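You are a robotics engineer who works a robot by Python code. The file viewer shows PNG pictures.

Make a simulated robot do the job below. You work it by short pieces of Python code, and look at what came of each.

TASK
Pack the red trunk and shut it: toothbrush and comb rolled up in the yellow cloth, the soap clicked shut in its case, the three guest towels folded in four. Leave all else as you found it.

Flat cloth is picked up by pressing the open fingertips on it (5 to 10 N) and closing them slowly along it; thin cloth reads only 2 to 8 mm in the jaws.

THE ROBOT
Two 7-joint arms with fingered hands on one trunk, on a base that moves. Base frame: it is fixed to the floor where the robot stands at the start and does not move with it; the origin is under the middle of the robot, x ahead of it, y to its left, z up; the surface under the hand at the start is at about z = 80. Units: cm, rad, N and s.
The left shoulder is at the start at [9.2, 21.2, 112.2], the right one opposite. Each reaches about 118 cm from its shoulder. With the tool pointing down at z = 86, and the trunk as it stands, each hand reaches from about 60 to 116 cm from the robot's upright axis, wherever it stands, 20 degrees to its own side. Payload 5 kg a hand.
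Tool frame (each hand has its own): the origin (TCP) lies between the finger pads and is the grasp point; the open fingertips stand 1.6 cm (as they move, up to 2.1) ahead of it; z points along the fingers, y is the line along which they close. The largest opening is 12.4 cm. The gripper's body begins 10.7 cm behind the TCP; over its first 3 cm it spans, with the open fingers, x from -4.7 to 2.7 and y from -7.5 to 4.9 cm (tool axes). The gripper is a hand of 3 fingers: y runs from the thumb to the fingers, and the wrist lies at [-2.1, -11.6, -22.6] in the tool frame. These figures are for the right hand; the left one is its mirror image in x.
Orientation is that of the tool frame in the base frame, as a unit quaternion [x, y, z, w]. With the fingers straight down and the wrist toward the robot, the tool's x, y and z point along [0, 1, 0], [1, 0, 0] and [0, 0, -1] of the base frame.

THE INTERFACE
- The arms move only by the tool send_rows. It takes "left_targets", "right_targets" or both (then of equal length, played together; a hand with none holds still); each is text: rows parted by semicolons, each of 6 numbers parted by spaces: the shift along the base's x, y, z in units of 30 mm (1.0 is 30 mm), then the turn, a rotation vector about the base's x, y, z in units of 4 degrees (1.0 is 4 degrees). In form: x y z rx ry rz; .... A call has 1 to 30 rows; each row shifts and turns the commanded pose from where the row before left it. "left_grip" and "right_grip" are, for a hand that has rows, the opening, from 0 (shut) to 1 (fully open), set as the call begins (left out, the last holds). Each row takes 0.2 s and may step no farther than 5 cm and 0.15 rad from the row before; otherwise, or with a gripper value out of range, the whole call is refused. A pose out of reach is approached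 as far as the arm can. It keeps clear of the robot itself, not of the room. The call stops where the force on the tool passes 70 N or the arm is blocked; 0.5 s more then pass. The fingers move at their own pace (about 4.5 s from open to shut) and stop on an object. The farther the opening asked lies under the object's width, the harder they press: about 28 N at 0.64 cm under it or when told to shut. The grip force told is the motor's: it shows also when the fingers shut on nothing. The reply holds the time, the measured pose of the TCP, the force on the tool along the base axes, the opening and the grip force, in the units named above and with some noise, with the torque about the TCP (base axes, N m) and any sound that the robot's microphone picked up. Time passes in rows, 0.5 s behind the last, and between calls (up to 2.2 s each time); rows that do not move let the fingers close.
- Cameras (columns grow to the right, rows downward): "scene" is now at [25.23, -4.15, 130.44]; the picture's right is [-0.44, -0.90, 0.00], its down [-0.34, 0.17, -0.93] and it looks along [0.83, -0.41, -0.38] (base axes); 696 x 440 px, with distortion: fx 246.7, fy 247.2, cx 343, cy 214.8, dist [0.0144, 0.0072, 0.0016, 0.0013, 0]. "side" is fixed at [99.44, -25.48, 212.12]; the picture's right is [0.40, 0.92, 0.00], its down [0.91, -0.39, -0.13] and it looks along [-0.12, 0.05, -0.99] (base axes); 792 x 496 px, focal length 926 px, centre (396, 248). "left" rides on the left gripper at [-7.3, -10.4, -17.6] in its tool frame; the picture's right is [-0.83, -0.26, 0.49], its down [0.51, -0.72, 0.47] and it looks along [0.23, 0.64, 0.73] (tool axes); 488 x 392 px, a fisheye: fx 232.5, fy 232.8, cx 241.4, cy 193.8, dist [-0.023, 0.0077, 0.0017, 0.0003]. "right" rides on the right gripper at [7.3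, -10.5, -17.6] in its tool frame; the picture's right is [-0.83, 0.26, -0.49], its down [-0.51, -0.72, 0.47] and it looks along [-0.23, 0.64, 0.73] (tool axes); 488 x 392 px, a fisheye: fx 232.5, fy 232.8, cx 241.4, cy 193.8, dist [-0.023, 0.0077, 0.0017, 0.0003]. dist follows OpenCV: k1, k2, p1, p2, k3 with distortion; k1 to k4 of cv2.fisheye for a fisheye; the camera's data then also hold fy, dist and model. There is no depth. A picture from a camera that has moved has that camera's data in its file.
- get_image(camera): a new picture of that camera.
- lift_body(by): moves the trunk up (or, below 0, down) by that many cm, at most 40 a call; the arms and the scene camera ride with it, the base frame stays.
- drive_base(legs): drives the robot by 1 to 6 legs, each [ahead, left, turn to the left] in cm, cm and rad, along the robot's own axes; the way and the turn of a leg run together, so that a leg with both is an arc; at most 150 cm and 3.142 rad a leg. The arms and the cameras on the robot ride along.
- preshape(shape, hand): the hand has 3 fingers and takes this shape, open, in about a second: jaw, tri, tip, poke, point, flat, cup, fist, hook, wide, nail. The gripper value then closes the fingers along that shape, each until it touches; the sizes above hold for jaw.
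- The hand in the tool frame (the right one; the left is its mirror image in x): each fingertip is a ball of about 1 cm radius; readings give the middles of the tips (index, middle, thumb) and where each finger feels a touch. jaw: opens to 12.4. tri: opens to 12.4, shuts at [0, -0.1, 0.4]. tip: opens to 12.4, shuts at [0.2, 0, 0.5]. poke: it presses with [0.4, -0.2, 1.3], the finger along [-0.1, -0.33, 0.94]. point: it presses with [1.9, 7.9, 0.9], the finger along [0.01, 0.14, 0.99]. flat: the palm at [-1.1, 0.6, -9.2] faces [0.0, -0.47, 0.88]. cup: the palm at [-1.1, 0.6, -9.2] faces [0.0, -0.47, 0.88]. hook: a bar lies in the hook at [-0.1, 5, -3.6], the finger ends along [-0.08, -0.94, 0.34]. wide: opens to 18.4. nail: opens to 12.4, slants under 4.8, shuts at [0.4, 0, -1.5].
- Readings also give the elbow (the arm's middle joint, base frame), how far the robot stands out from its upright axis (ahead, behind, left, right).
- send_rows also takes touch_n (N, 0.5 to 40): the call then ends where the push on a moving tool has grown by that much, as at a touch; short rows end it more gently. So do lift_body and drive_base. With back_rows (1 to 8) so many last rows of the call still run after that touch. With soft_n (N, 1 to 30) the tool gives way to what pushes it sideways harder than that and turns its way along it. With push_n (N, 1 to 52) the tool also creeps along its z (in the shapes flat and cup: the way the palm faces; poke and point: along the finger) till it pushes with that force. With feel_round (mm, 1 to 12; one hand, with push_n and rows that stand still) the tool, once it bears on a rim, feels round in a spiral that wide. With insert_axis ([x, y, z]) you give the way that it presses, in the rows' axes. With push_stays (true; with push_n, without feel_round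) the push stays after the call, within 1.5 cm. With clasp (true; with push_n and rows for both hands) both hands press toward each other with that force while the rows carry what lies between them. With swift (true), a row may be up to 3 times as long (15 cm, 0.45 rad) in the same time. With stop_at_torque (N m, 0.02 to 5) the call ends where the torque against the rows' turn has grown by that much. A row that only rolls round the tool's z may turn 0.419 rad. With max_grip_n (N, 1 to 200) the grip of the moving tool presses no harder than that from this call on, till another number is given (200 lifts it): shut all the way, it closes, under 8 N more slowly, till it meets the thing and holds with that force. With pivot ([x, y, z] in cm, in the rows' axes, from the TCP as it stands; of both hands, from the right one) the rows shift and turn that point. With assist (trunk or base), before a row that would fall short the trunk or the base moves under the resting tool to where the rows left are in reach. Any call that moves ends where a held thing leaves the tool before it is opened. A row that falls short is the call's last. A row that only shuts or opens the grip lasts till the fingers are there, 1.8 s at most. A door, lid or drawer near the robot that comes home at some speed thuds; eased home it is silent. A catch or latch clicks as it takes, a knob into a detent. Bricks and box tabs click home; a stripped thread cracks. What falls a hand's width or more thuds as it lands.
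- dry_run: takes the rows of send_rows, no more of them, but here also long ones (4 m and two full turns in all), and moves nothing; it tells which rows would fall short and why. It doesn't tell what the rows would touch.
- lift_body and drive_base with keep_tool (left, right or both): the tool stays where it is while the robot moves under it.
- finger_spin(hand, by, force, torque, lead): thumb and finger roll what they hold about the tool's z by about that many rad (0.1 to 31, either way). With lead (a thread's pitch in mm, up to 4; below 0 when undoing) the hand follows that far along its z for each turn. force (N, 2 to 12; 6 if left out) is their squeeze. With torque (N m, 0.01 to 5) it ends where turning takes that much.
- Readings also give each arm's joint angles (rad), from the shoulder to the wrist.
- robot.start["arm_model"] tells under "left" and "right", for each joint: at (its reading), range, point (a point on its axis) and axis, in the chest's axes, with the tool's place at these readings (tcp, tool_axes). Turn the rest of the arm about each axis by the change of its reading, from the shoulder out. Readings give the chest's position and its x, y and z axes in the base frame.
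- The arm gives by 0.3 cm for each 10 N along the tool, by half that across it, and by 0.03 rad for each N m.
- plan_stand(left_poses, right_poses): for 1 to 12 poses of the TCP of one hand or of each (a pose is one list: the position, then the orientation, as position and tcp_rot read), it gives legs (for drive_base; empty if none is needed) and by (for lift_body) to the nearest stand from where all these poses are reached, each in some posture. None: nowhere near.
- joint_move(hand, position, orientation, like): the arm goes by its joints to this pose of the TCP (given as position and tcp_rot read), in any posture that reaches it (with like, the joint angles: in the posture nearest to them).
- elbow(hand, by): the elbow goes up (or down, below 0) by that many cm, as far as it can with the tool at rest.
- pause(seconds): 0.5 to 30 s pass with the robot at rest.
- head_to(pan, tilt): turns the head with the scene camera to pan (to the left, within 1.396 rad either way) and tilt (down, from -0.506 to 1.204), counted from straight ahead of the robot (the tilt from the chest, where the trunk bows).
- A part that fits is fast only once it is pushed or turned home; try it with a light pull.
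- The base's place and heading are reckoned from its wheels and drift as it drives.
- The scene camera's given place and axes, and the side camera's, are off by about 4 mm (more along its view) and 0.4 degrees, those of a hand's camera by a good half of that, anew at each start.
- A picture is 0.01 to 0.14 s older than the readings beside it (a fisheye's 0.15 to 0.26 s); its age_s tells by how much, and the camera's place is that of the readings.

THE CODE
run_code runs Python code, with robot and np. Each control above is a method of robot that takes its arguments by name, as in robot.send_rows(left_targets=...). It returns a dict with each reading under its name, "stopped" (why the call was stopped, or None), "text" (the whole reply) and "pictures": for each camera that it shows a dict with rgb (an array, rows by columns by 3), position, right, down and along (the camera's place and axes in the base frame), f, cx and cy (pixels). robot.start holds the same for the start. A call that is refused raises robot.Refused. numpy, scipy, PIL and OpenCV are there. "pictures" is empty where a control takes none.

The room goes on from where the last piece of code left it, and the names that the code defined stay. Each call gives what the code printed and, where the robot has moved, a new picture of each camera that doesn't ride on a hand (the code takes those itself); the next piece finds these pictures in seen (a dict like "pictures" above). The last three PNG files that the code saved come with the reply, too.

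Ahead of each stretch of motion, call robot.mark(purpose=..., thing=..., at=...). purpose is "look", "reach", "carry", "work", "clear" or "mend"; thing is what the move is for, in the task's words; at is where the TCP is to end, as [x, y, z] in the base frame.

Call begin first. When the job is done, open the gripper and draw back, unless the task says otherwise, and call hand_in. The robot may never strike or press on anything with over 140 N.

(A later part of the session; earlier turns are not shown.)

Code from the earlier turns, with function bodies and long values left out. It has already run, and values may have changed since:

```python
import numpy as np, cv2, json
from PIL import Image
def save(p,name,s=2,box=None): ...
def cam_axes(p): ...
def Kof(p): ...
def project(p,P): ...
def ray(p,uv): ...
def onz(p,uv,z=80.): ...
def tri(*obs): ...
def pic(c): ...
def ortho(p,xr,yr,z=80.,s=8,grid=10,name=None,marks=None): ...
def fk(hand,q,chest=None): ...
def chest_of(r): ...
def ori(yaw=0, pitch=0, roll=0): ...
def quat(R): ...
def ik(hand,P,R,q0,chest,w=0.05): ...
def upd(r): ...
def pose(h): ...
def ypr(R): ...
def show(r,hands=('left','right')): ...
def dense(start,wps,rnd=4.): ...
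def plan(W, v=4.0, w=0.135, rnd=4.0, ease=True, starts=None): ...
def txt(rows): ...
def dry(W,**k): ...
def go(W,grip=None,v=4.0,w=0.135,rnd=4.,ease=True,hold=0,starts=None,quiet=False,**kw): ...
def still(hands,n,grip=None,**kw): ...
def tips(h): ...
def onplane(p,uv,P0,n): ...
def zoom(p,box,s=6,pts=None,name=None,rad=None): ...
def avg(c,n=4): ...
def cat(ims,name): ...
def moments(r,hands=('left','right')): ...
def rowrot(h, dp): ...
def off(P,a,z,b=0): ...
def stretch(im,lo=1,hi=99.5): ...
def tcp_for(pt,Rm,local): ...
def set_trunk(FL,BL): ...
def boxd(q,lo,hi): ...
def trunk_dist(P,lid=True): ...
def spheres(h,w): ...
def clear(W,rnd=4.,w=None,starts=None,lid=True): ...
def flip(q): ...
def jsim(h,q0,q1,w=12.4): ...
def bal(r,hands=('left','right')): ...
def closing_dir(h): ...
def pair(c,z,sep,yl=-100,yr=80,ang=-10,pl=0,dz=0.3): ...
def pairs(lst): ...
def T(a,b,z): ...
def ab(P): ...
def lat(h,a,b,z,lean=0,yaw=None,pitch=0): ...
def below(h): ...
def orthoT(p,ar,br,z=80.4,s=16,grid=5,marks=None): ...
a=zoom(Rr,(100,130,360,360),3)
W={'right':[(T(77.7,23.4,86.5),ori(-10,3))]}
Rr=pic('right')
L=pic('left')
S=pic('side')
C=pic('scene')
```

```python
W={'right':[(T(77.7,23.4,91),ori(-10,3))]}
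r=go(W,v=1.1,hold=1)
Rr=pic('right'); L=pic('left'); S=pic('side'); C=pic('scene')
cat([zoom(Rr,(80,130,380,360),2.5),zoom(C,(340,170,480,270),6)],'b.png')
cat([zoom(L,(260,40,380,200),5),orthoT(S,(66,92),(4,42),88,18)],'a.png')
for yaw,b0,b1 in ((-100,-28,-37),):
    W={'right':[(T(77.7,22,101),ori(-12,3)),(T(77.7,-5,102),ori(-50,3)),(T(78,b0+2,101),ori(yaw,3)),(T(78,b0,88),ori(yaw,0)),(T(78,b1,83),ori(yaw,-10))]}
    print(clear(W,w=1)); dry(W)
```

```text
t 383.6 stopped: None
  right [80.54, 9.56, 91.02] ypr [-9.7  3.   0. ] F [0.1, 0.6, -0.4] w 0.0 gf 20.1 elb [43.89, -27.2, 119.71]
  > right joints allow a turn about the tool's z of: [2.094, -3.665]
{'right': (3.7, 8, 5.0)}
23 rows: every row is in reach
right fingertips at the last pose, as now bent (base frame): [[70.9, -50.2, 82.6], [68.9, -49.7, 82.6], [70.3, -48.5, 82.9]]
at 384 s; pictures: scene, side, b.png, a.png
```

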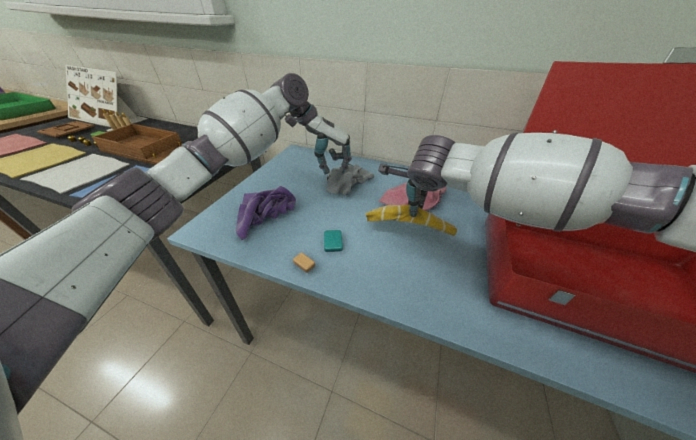

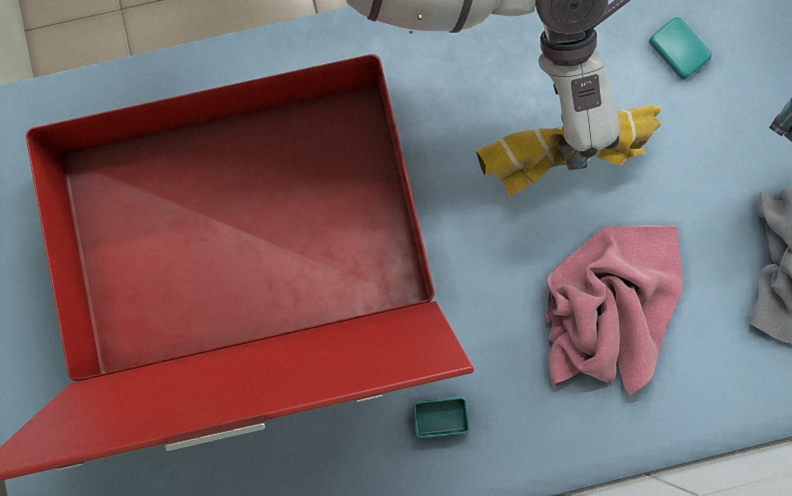

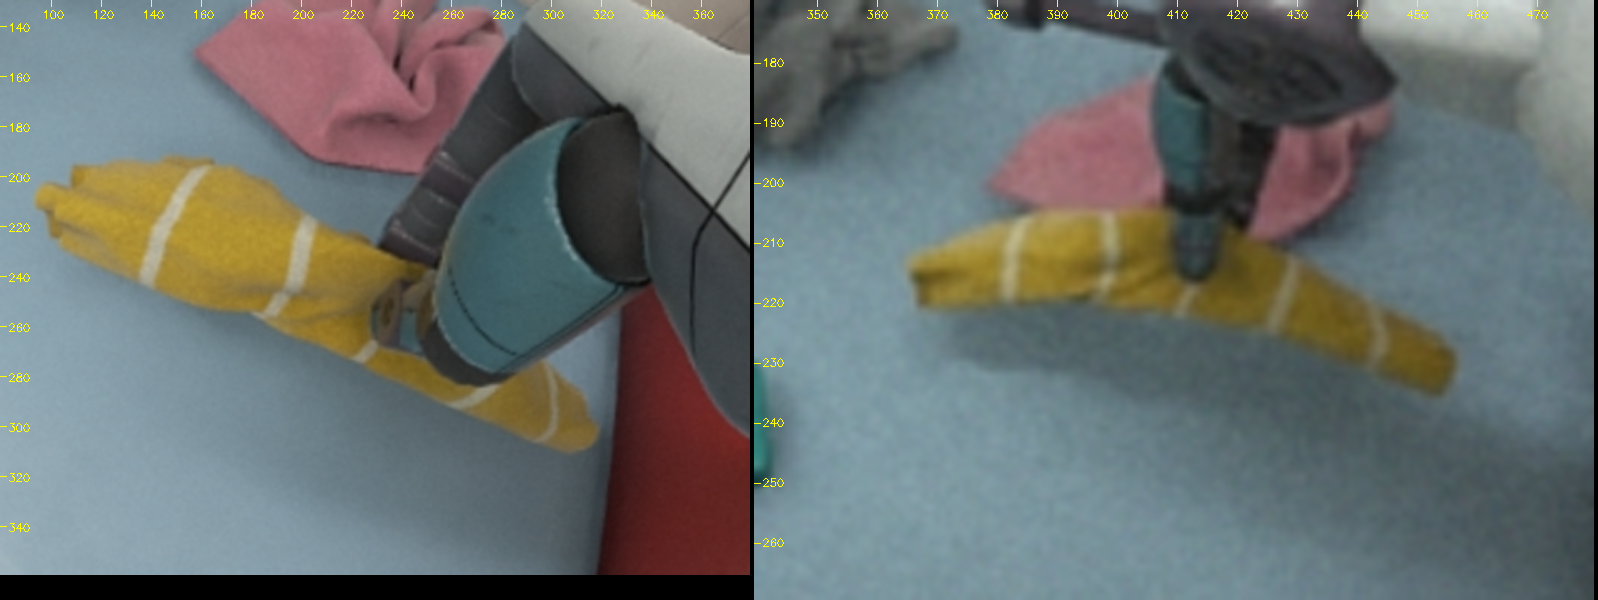

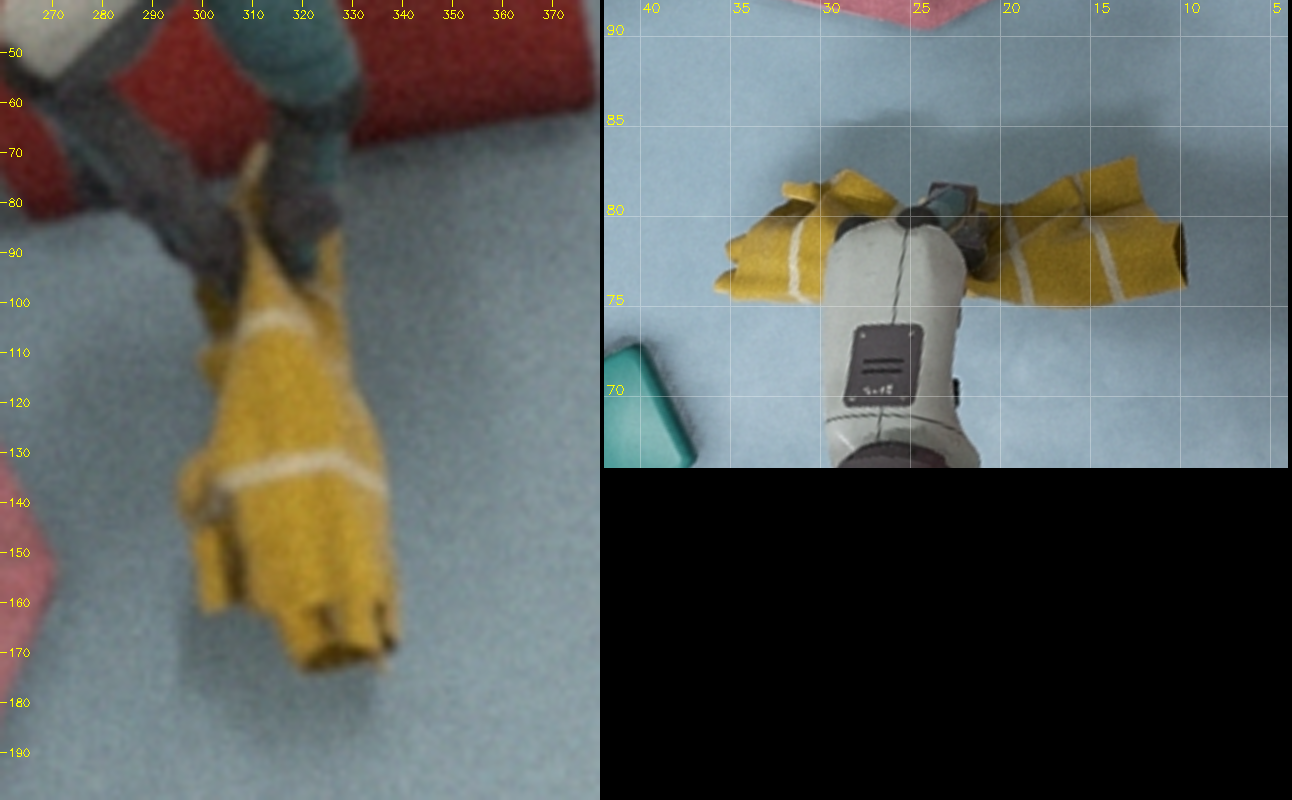

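```python
W={'right':[(T(77.7,22.5,101.5),ori(-12,2)),(T(77.7,-3,102.5),ori(-55,-3)),(T(78.2,-22,101.5),ori(-100,-15)),(T(78.2,-25,89.5),ori(-100,-25))]}
W2={'right':W['right']+[(T(78.2,-35,83.5),ori(-100,-25))]}
print(clear(W2,w=1),clear(W2,w=4)); rr_=dry(W2)
```

```text
{'right': (3.3, 8, 5.0)} {'right': (3.3, 8, 5.0)}
23 rows: every row is in reach
right fingertips at the last pose, as now bent (base frame): [[71.4, -48.1, 83.0], [69.4, -47.7, 83.0], [70.8, -46.6, 83.8]]
at 384 s; pictures: scene, side
```

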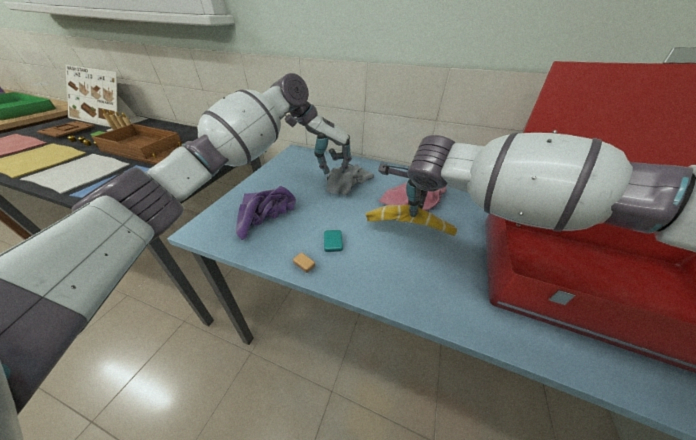

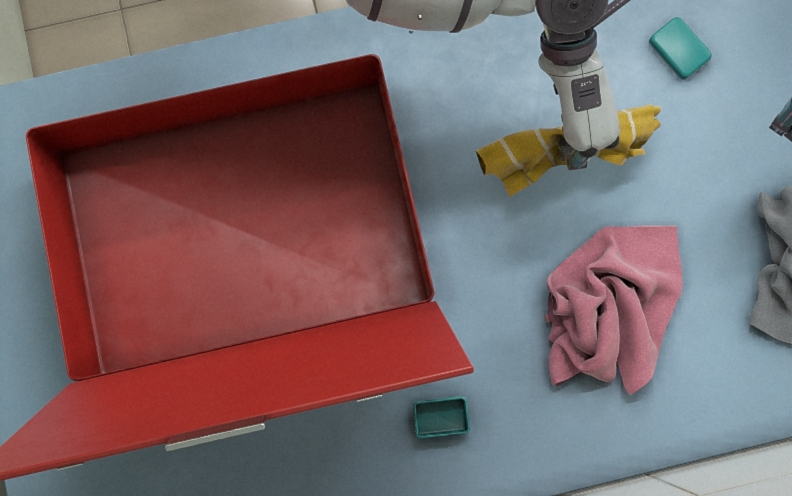

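```python
robot.mark(purpose='carry',thing='yellow cloth roll',at=list(T(78.2,-35,83.5)))
W={'right':[(T(77.7,22.5,101.5),ori(-12,2)),(T(77.7,-3,102.5),ori(-55,-3)),(T(78.2,-22,101.5),ori(-100,-15)),(T(78.2,-24,96.5),ori(-100,-22))]}
r=go(W,v=3.0,w=0.11)
r=upd(robot.head_to(pan=-0.35,tilt=0.75))
Rr=pic('right'); L=pic('left'); S=pic('side'); C=pic('scene')
cat([cv2.resize(Rr['rgb'],None,fx=1.7,fy=1.7),zoom(L,(200,0,400,160),4)],'b.png')
```

```text
t 389.0 stopped: None
  right [72.82, -37.17, 96.45] ypr [-99.9 -21.8  -0. ] F [0.0, 0.3, -0.4] w 0.0 gf 19.7 elb [28.01, -44.19, 121.32]
  > right joints allow a turn about the tool's z of: [1.396, -3.665]
at 391 s; pictures: scene, side, b.png
```

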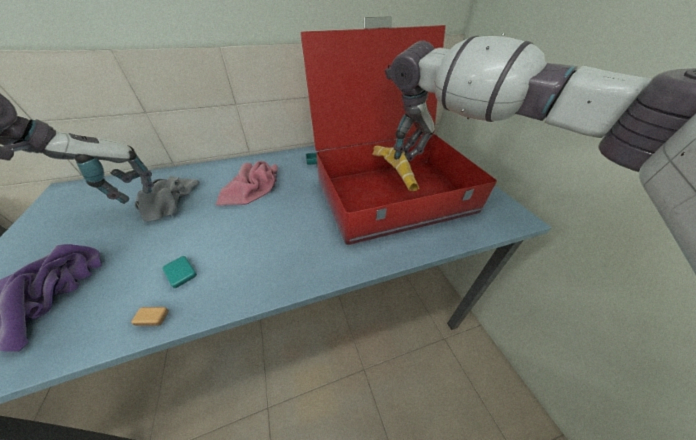

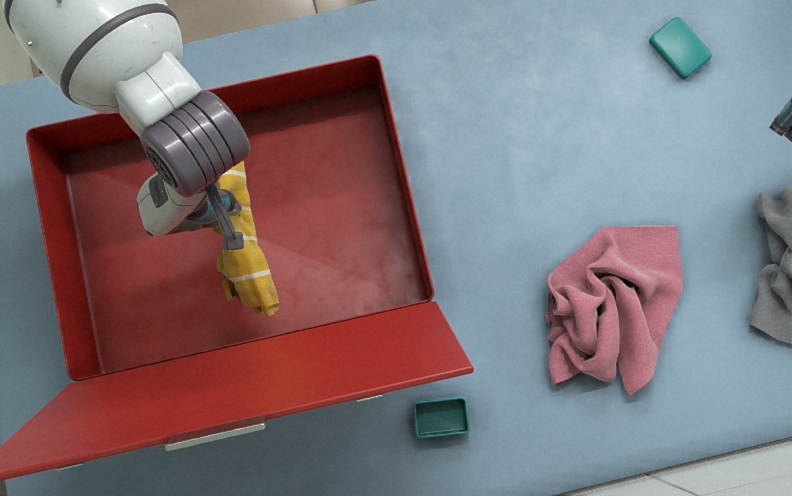

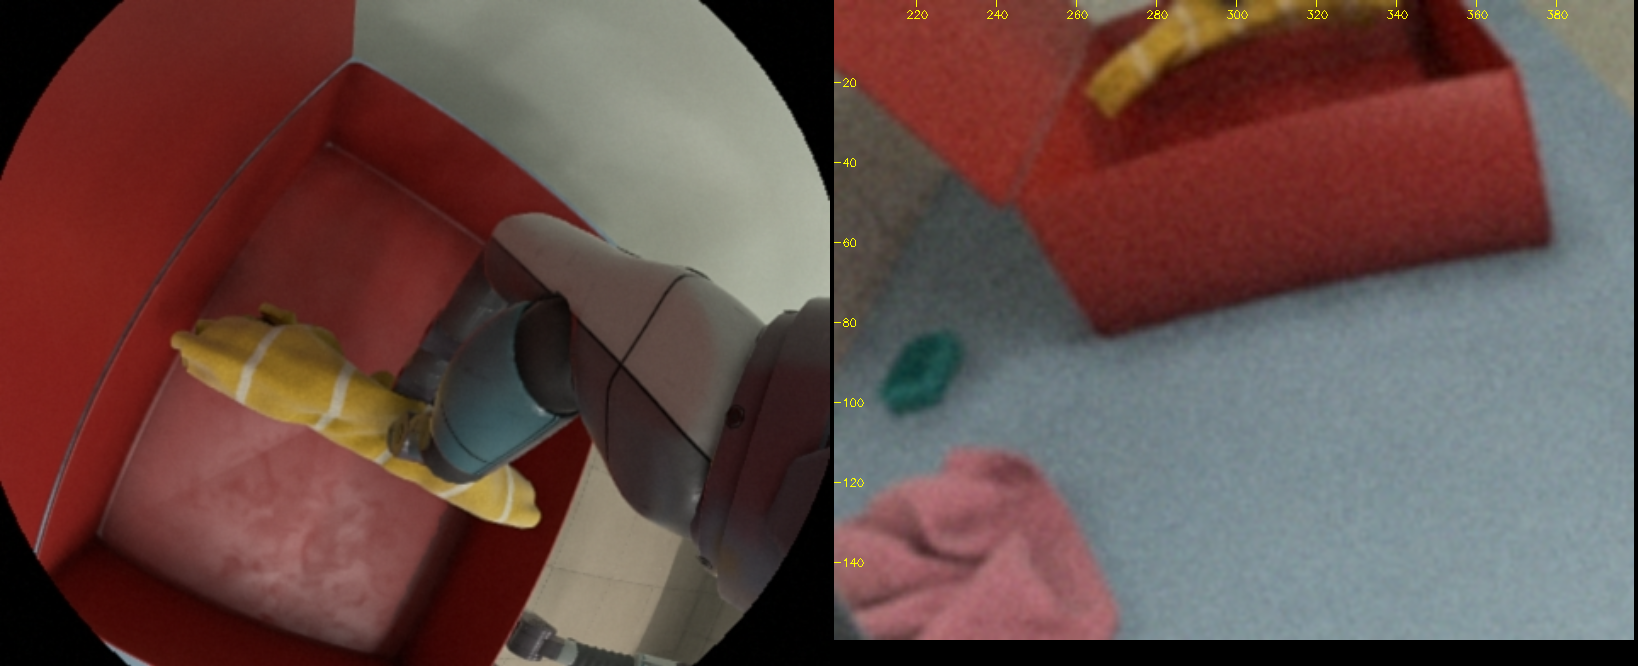

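```python
def pr(n,*a):
    x=tri(*a); P=x[0] if isinstance(x,tuple) else x; print(n,x,ab(P))
pr('far end',(Rr,(176/1.7,341/1.7)),(S,(272,314)),(C,(375,151)))
pr('near end',(Rr,(535/1.7,522/1.7)),(C,(414,189)))
pr('floor BL',(Rr,(99/1.7,533/1.7)),(S,(422,299)))
pr('floor FL',(Rr,(380/1.7,657/1.7)),(S,(378,87)))
pr('floor BR',(Rr,(326/1.7,144/1.7)),(S,(107,380)))
cat([zoom(C,(300,110,510,260),5),zoom(S,(180,140,320,330),4)],'a.png')
```

```text
far end (array([ 86.805, -37.212,  91.372]), array([0.8 , 0.38, 0.45])) [ 91.9 -21.6]
near end (array([ 59.435, -32.063,  93.557]), array([0.35, 0.35])) [ 64.1 -21.3]
floor BL (array([ 92.003, -18.263,  83.101]), array([0.14, 0.14])) [93.8 -2. ]
floor FL (array([ 61.805, -11.502,  81.243]), array([0.74, 0.74])) [62.9 -0.6]
floor BR (array([ 84.87 , -63.762,  79.158]), array([0.23, 0.23])) [ 94.7 -48.1]
at 391 s; pictures: a.png
```

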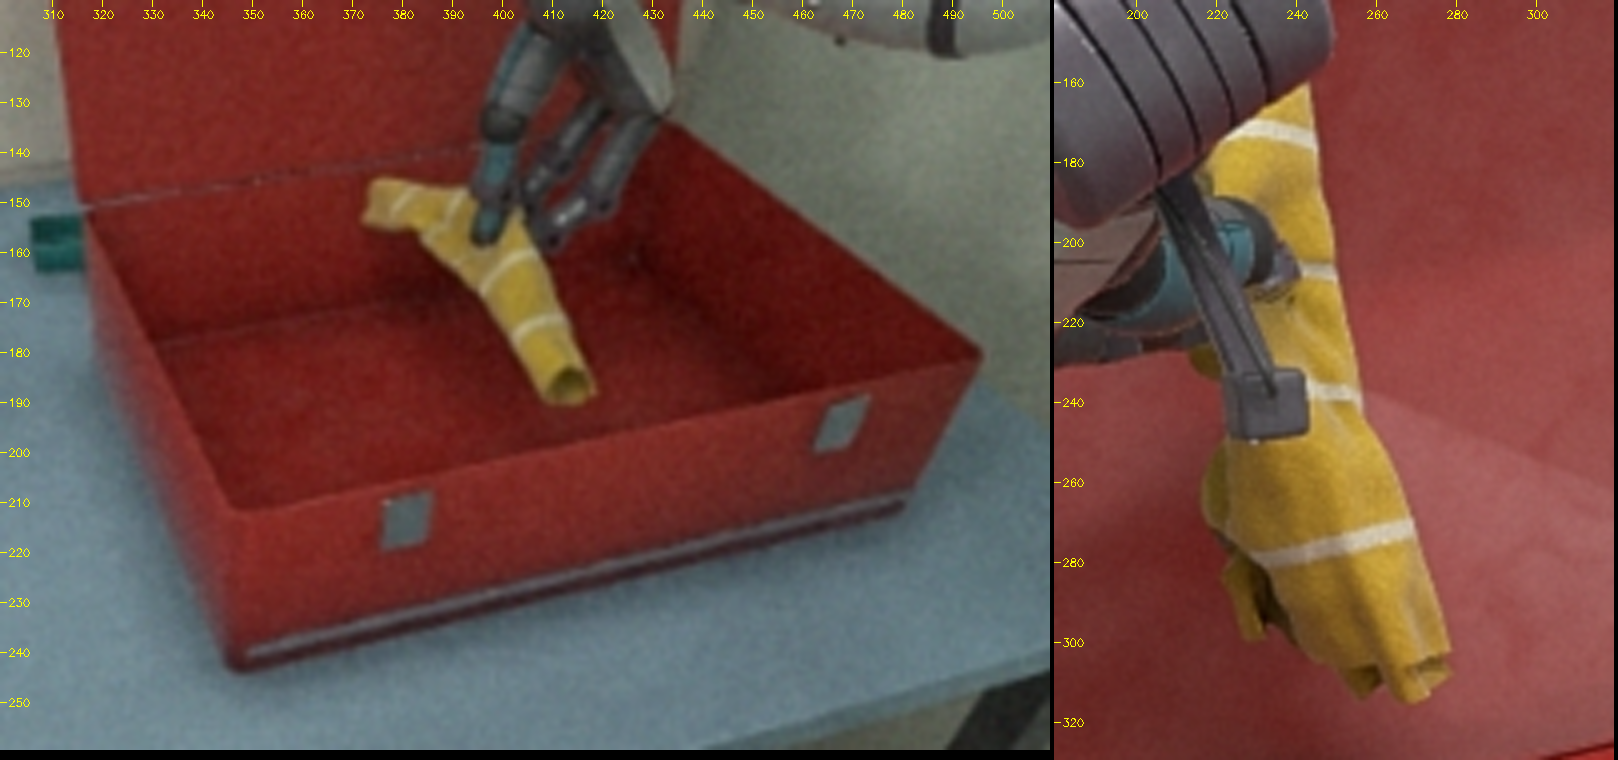

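```python
W={'right':[(T(78.3,-25.5,88),ori(-100,-25)),(T(78.3,-30.5,85.3),ori(-100,-25)),(T(78.3,-34,84.4),ori(-100,-25))]}
r=go(W,v=1.4,rnd=2)
Rr=pic('right'); S=pic('side'); C=pic('scene')
cat([zoom(C,(340,130,480,240),6),zoom(S,(110,140,290,350),4)],'a.png')
zoom(Rr,(60,130,380,380),3,name='b.png');
```

```text
t 394.0 stopped: None
  right [71.16, -47.08, 84.41] ypr [-100.   -25.1    0. ] F [-0.1, 0.2, -0.3] w 0.0 gf 19.6 elb [25.5, -45.6, 116.6]
  > right joints allow a turn about the tool's z of: [1.047, -2.793]
at 394 s; pictures: scene, side, a.png, b.png
```

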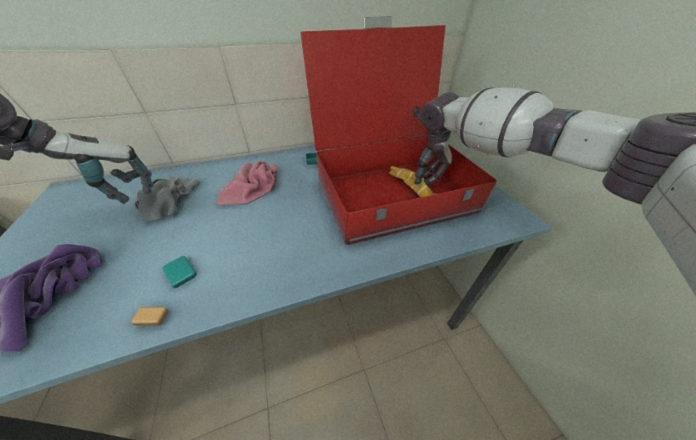

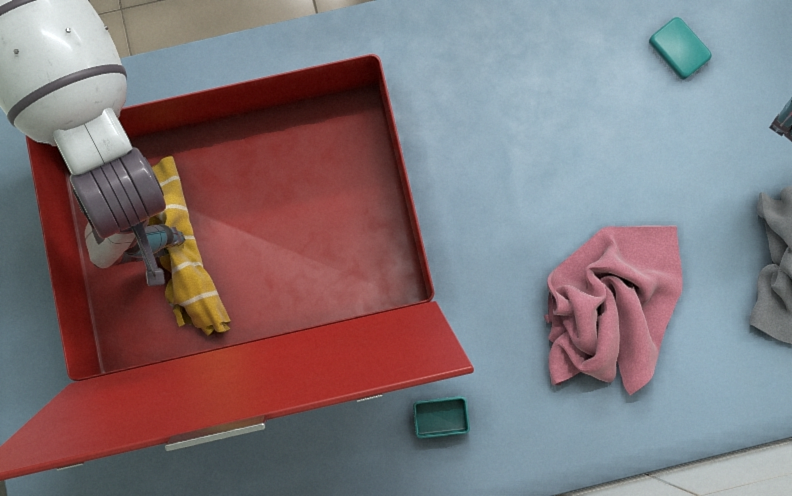

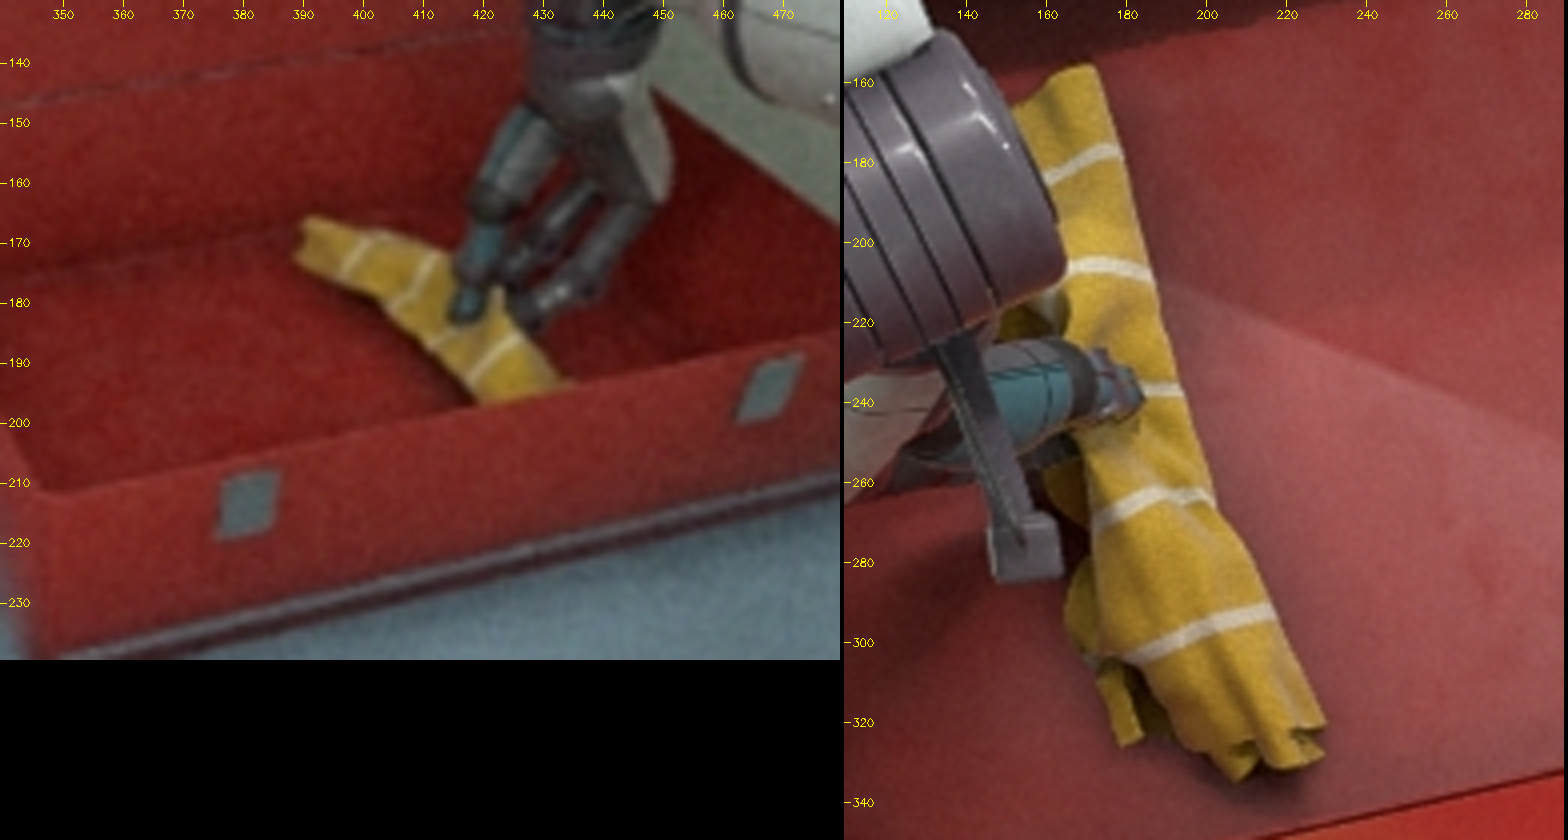

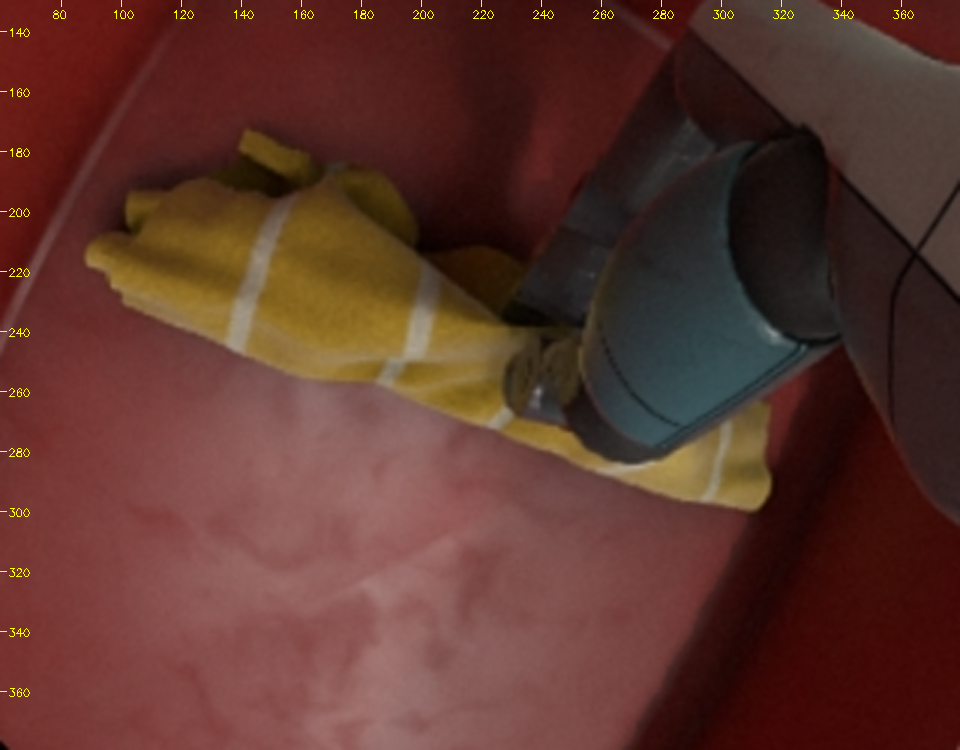

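```python
W={'right':[(T(78.3,-31,88),ori(-100,-30)),(T(78.3,-20,89),ori(-100,-52)),(T(78.3,-21.5,86.5),ori(-100,-54)),(T(78.3,-27,85),ori(-100,-52)),(T(78.3,-31,84.3),ori(-100,-40)),(T(78.3,-35,83.8),ori(-100,-15))]}
print(clear(W,w=1,rnd=2)); rr_=dry(W)
print(spheres('right',1.0))
```

```text
{'right': (4.3, 8, 0.0)}
13 rows: every row is in reach
right fingertips at the last pose, as now bent (base frame): [[71.6, -48.2, 83.3], [69.6, -47.8, 83.3], [70.9, -46.6, 83.8]]
[[  0.85   1.5    0.5    1.  ]
 [ -1.6    1.5    0.5    1.  ]
 [  0.    -1.5    0.4    1.1 ]
 [  0.9    3.35  -2.     1.3 ]
 [ -1.7    3.35  -2.     1.3 ]
 [  1.     4.2   -4.3    1.4 ]
 [ -2.     4.2   -4.3    1.4 ]
 [  1.     3.6  -10.5    1.6 ]
 [ -2.4    3.6  -10.5    1.6 ]
 [  0.    -3.5   -2.     1.4 ]
 [  0.    -5.3   -7.5    2.7 ]
 [ -1.    -1.   -12.     3.9 ]
 [ -1.5   -5.   -16.     4.  ]
 [ -2.1  -11.6  -22.6    5.8 ]
 [  7.3  -10.5  -17.6    2.3 ]]
at 394 s; pictures: scene, side
```

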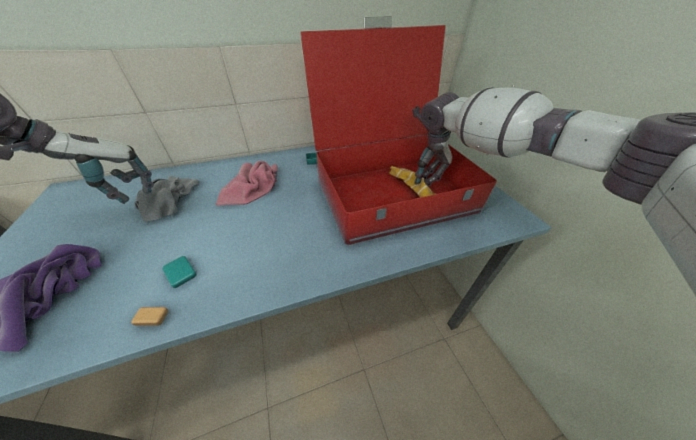

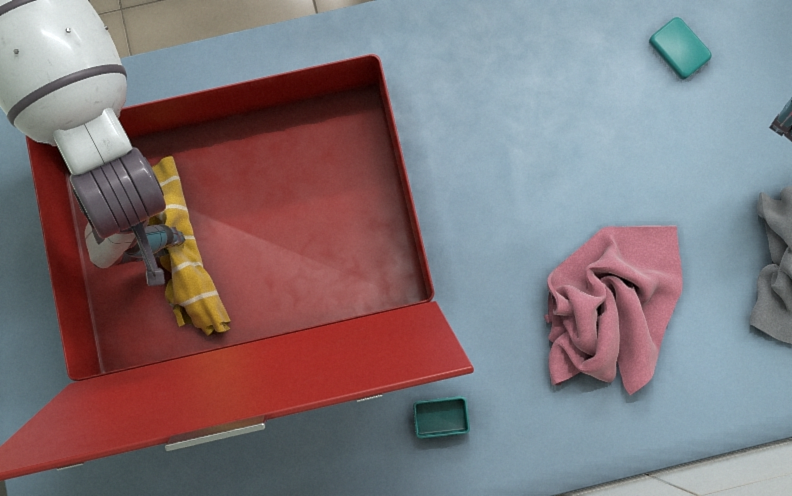

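```python
robot.mark(purpose='work',thing='yellow cloth roll',at=list(T(78.3,-35,83.8)))
W={'right':[(T(78.3,-31,88.3),ori(-100,-30)),(T(78.3,-19,89.5),ori(-100,-55))]}
r=go(W,v=2,rnd=2,w=0.1)
Rr=pic('right'); S=pic('side'); C=pic('scene')
cat([zoom(C,(340,130,480,240),6),zoom(S,(170,120,350,330),4)],'a.png')
zoom(Rr,(60,130,380,380),3,name='b.png');
```

```text
t 396.6 stopped: None
  right [73.91, -32.35, 89.45] ypr [-100.3  -54.9   -0.2] F [0.1, -0.4, -0.5] w 0.0 gf 20.0 elb [25.58, -45.19, 114.69]
  > right joints allow a turn about the tool's z of: [1.047, -3.142]
at 397 s; pictures: scene, side, a.png, b.png
```

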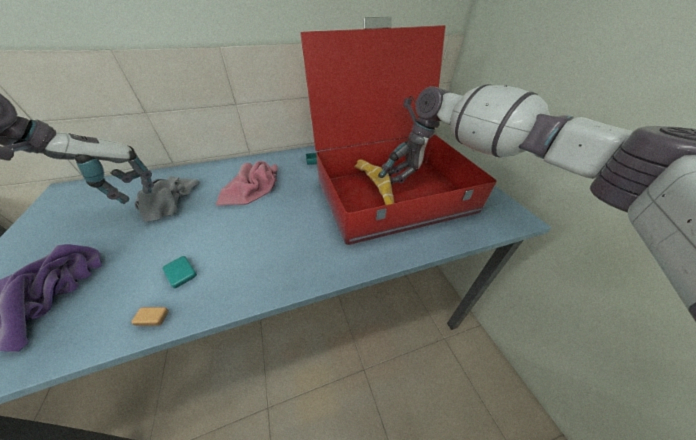

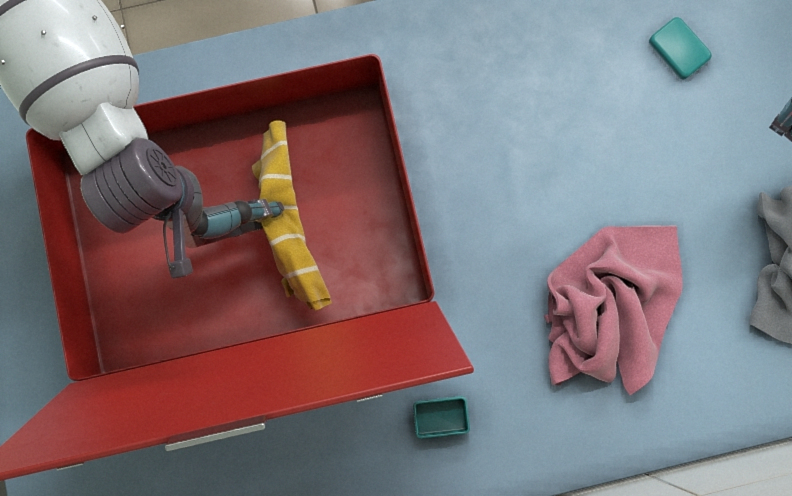

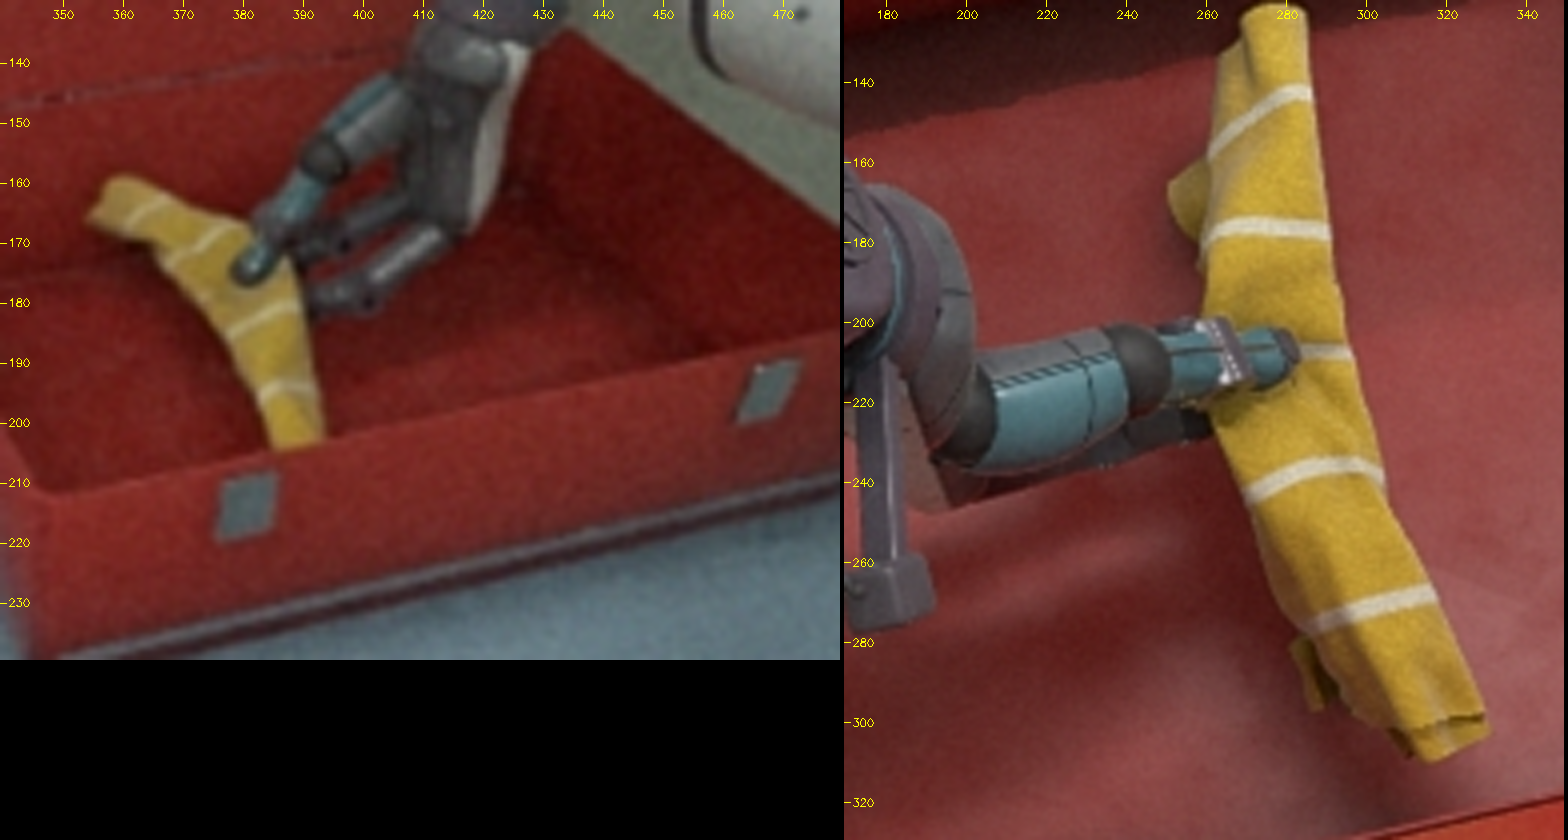

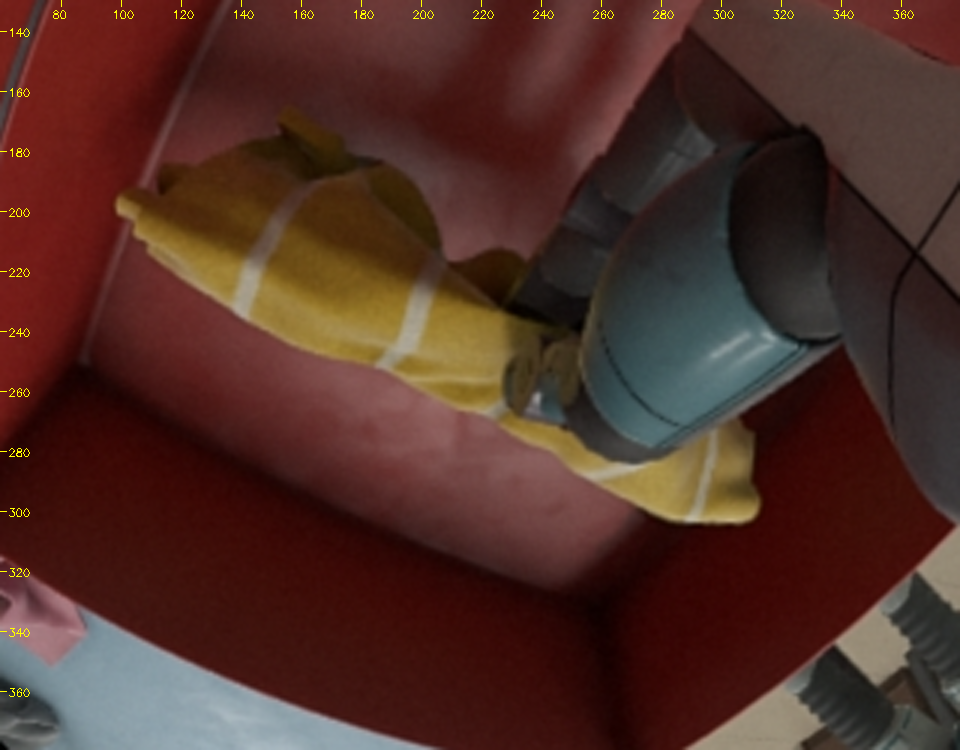

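```python
W={'right':[(T(78.3,-21,86.6),ori(-100,-55)),(T(78.3,-27,84.8),ori(-100,-55)),(T(78.3,-31,84.2),ori(-100,-48))]}
print(clear(W,w=1,rnd=2))
r=go(W,v=1.0,rnd=2,w=0.1,touch_n=2.5)
Rr=pic('right'); S=pic('side'); C=pic('scene')
cat([zoom(C,(340,130,480,240),6),zoom(S,(130,120,310,350),4)],'a.png')
zoom(Rr,(60,130,380,380),3,name='b.png');
```

```text
{'right': (4.5, 11, 3.0)}
t 403.2 stopped: None
  right [71.68, -44.06, 84.25] ypr [-99.8 -48.4   0.4] F [0.0, -0.1, 0.0] w 0.0 gf 19.9 elb [24.58, -45.69, 114.09]
  > right joints allow a turn about the tool's z of: [0.698, -2.443]
at 404 s; pictures: scene, side, a.png, b.png
```

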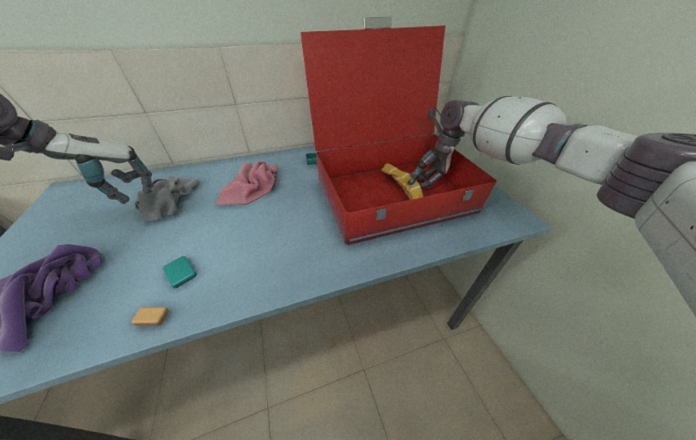

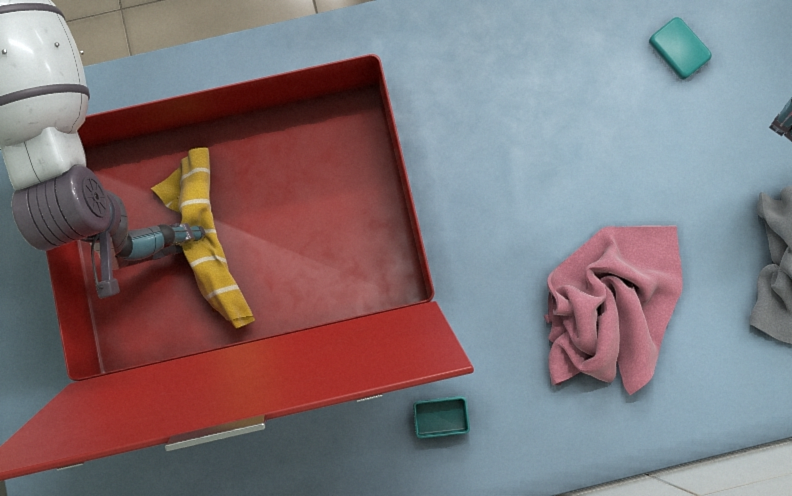

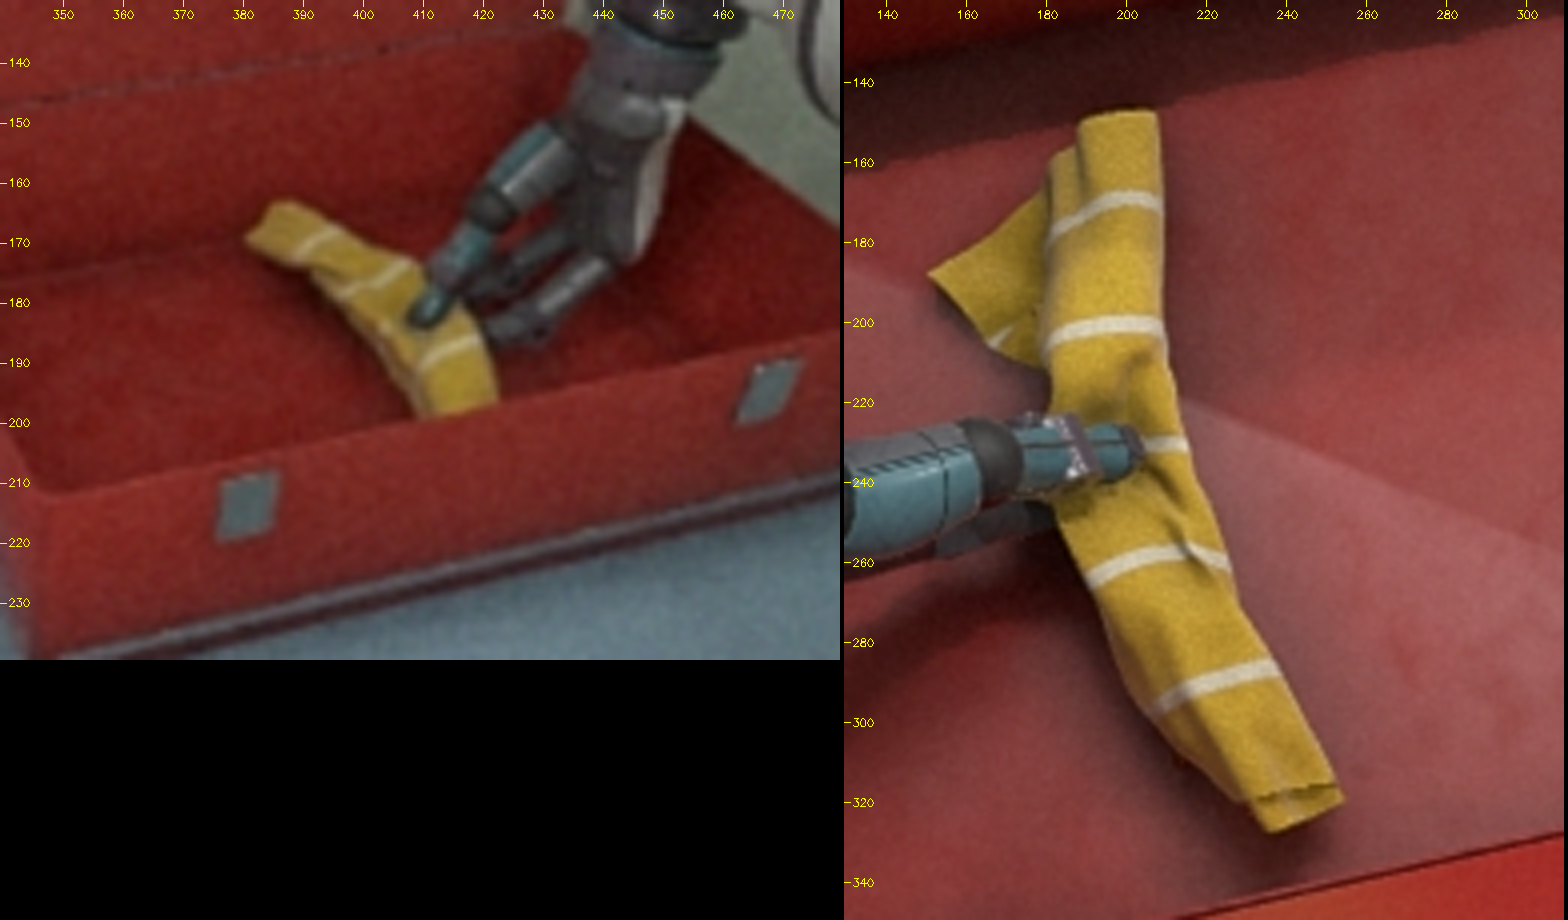

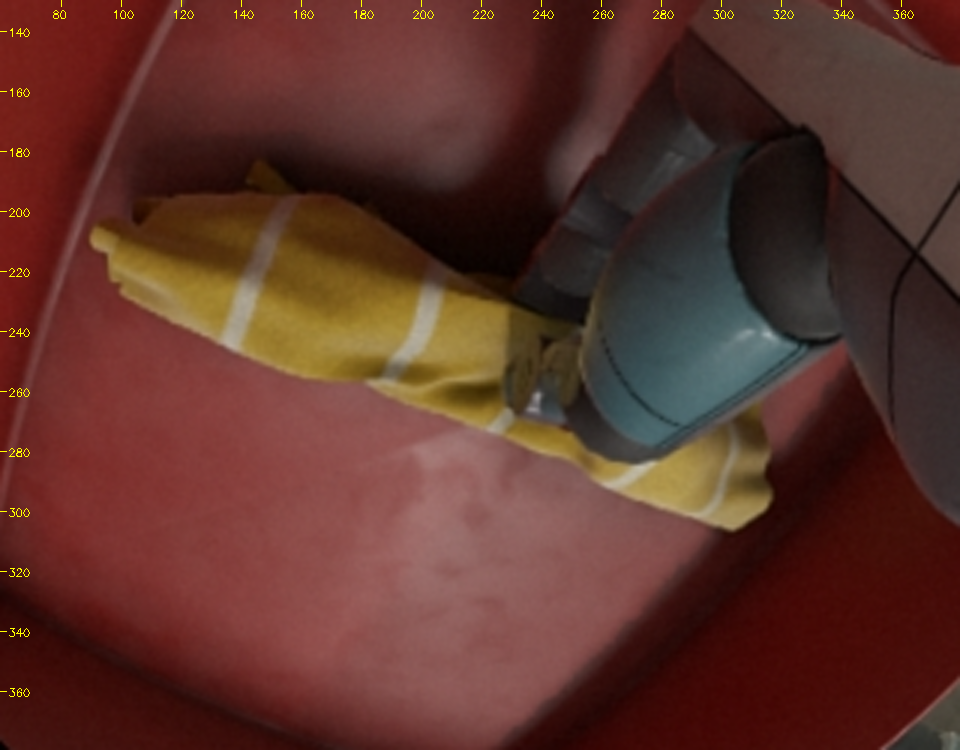

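```python
W={'right':[(T(78.3,-35.5,83.7),ori(-100,-22))]}
print(clear(W,w=4.5,rnd=2))
r=go(W,v=1.0,rnd=2,w=0.09,touch_n=2.5)
robot.mark(purpose='clear',thing='yellow cloth roll',at=list(T(76,-28,103)))
r=still(('right',),6,grip={'right':4.0})
W={'right':[(T(78.3,-36.3,88),ori(-100,-20)),(T(77,-32,101),ori(-92,-8)),(T(72,-12,104),ori(-50,0))]}
print(clear(W,w=4.5,rnd=3))
r=go(W,v=3.5,rnd=3)
Rr=pic('right'); S=pic('side'); C=pic('scene')
cat([zoom(C,(340,130,480,240),6),zoom(S,(110,120,290,350),4)],'a.png')
Image.fromarray(cv2.resize(Rr['rgb'],None,fx=2,fy=2)).save('b.png')
```

```text
{'right': (3.3, 8, 1.0)}
t 408.7 stopped: None
  right [70.95, -48.55, 83.72] ypr [-100.2  -22.3   -0.1] F [-0.1, 0.0, 2.0] w 0.0 gf 20.3 elb [25.6, -45.4, 116.5]
  > right joints allow a turn about the tool's z of: [1.047, -2.793]
t 410.9 stopped: None
  right [70.95, -48.55, 83.61] ypr [-100.2  -22.2   -0.3] F [-0.2, 0.0, -0.2] w 3.89 gf 0.1 elb [25.7, -45.4, 116.39]
  > left_mean force: [-0.44, -0.26, 0.53]
  > right_mean force: [-0.19, 0.03, 0.17]
  > right joints allow a turn about the tool's z of: [1.047, -2.793]
{'right': (3.1, 8, 0.24)}
t 414.5 stopped: None
  right [68.76, -24.4, 104.13] ypr [-50.    0.2  -0.1] F [0.1, 0.2, -0.1] w 3.89 gf 0.0 elb [25.68, -45.31, 125.3]
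  > right joints allow a turn about the tool's z of: [1.745, -4.189]
at 415 s; pictures: scene, side, a.png, b.png
```

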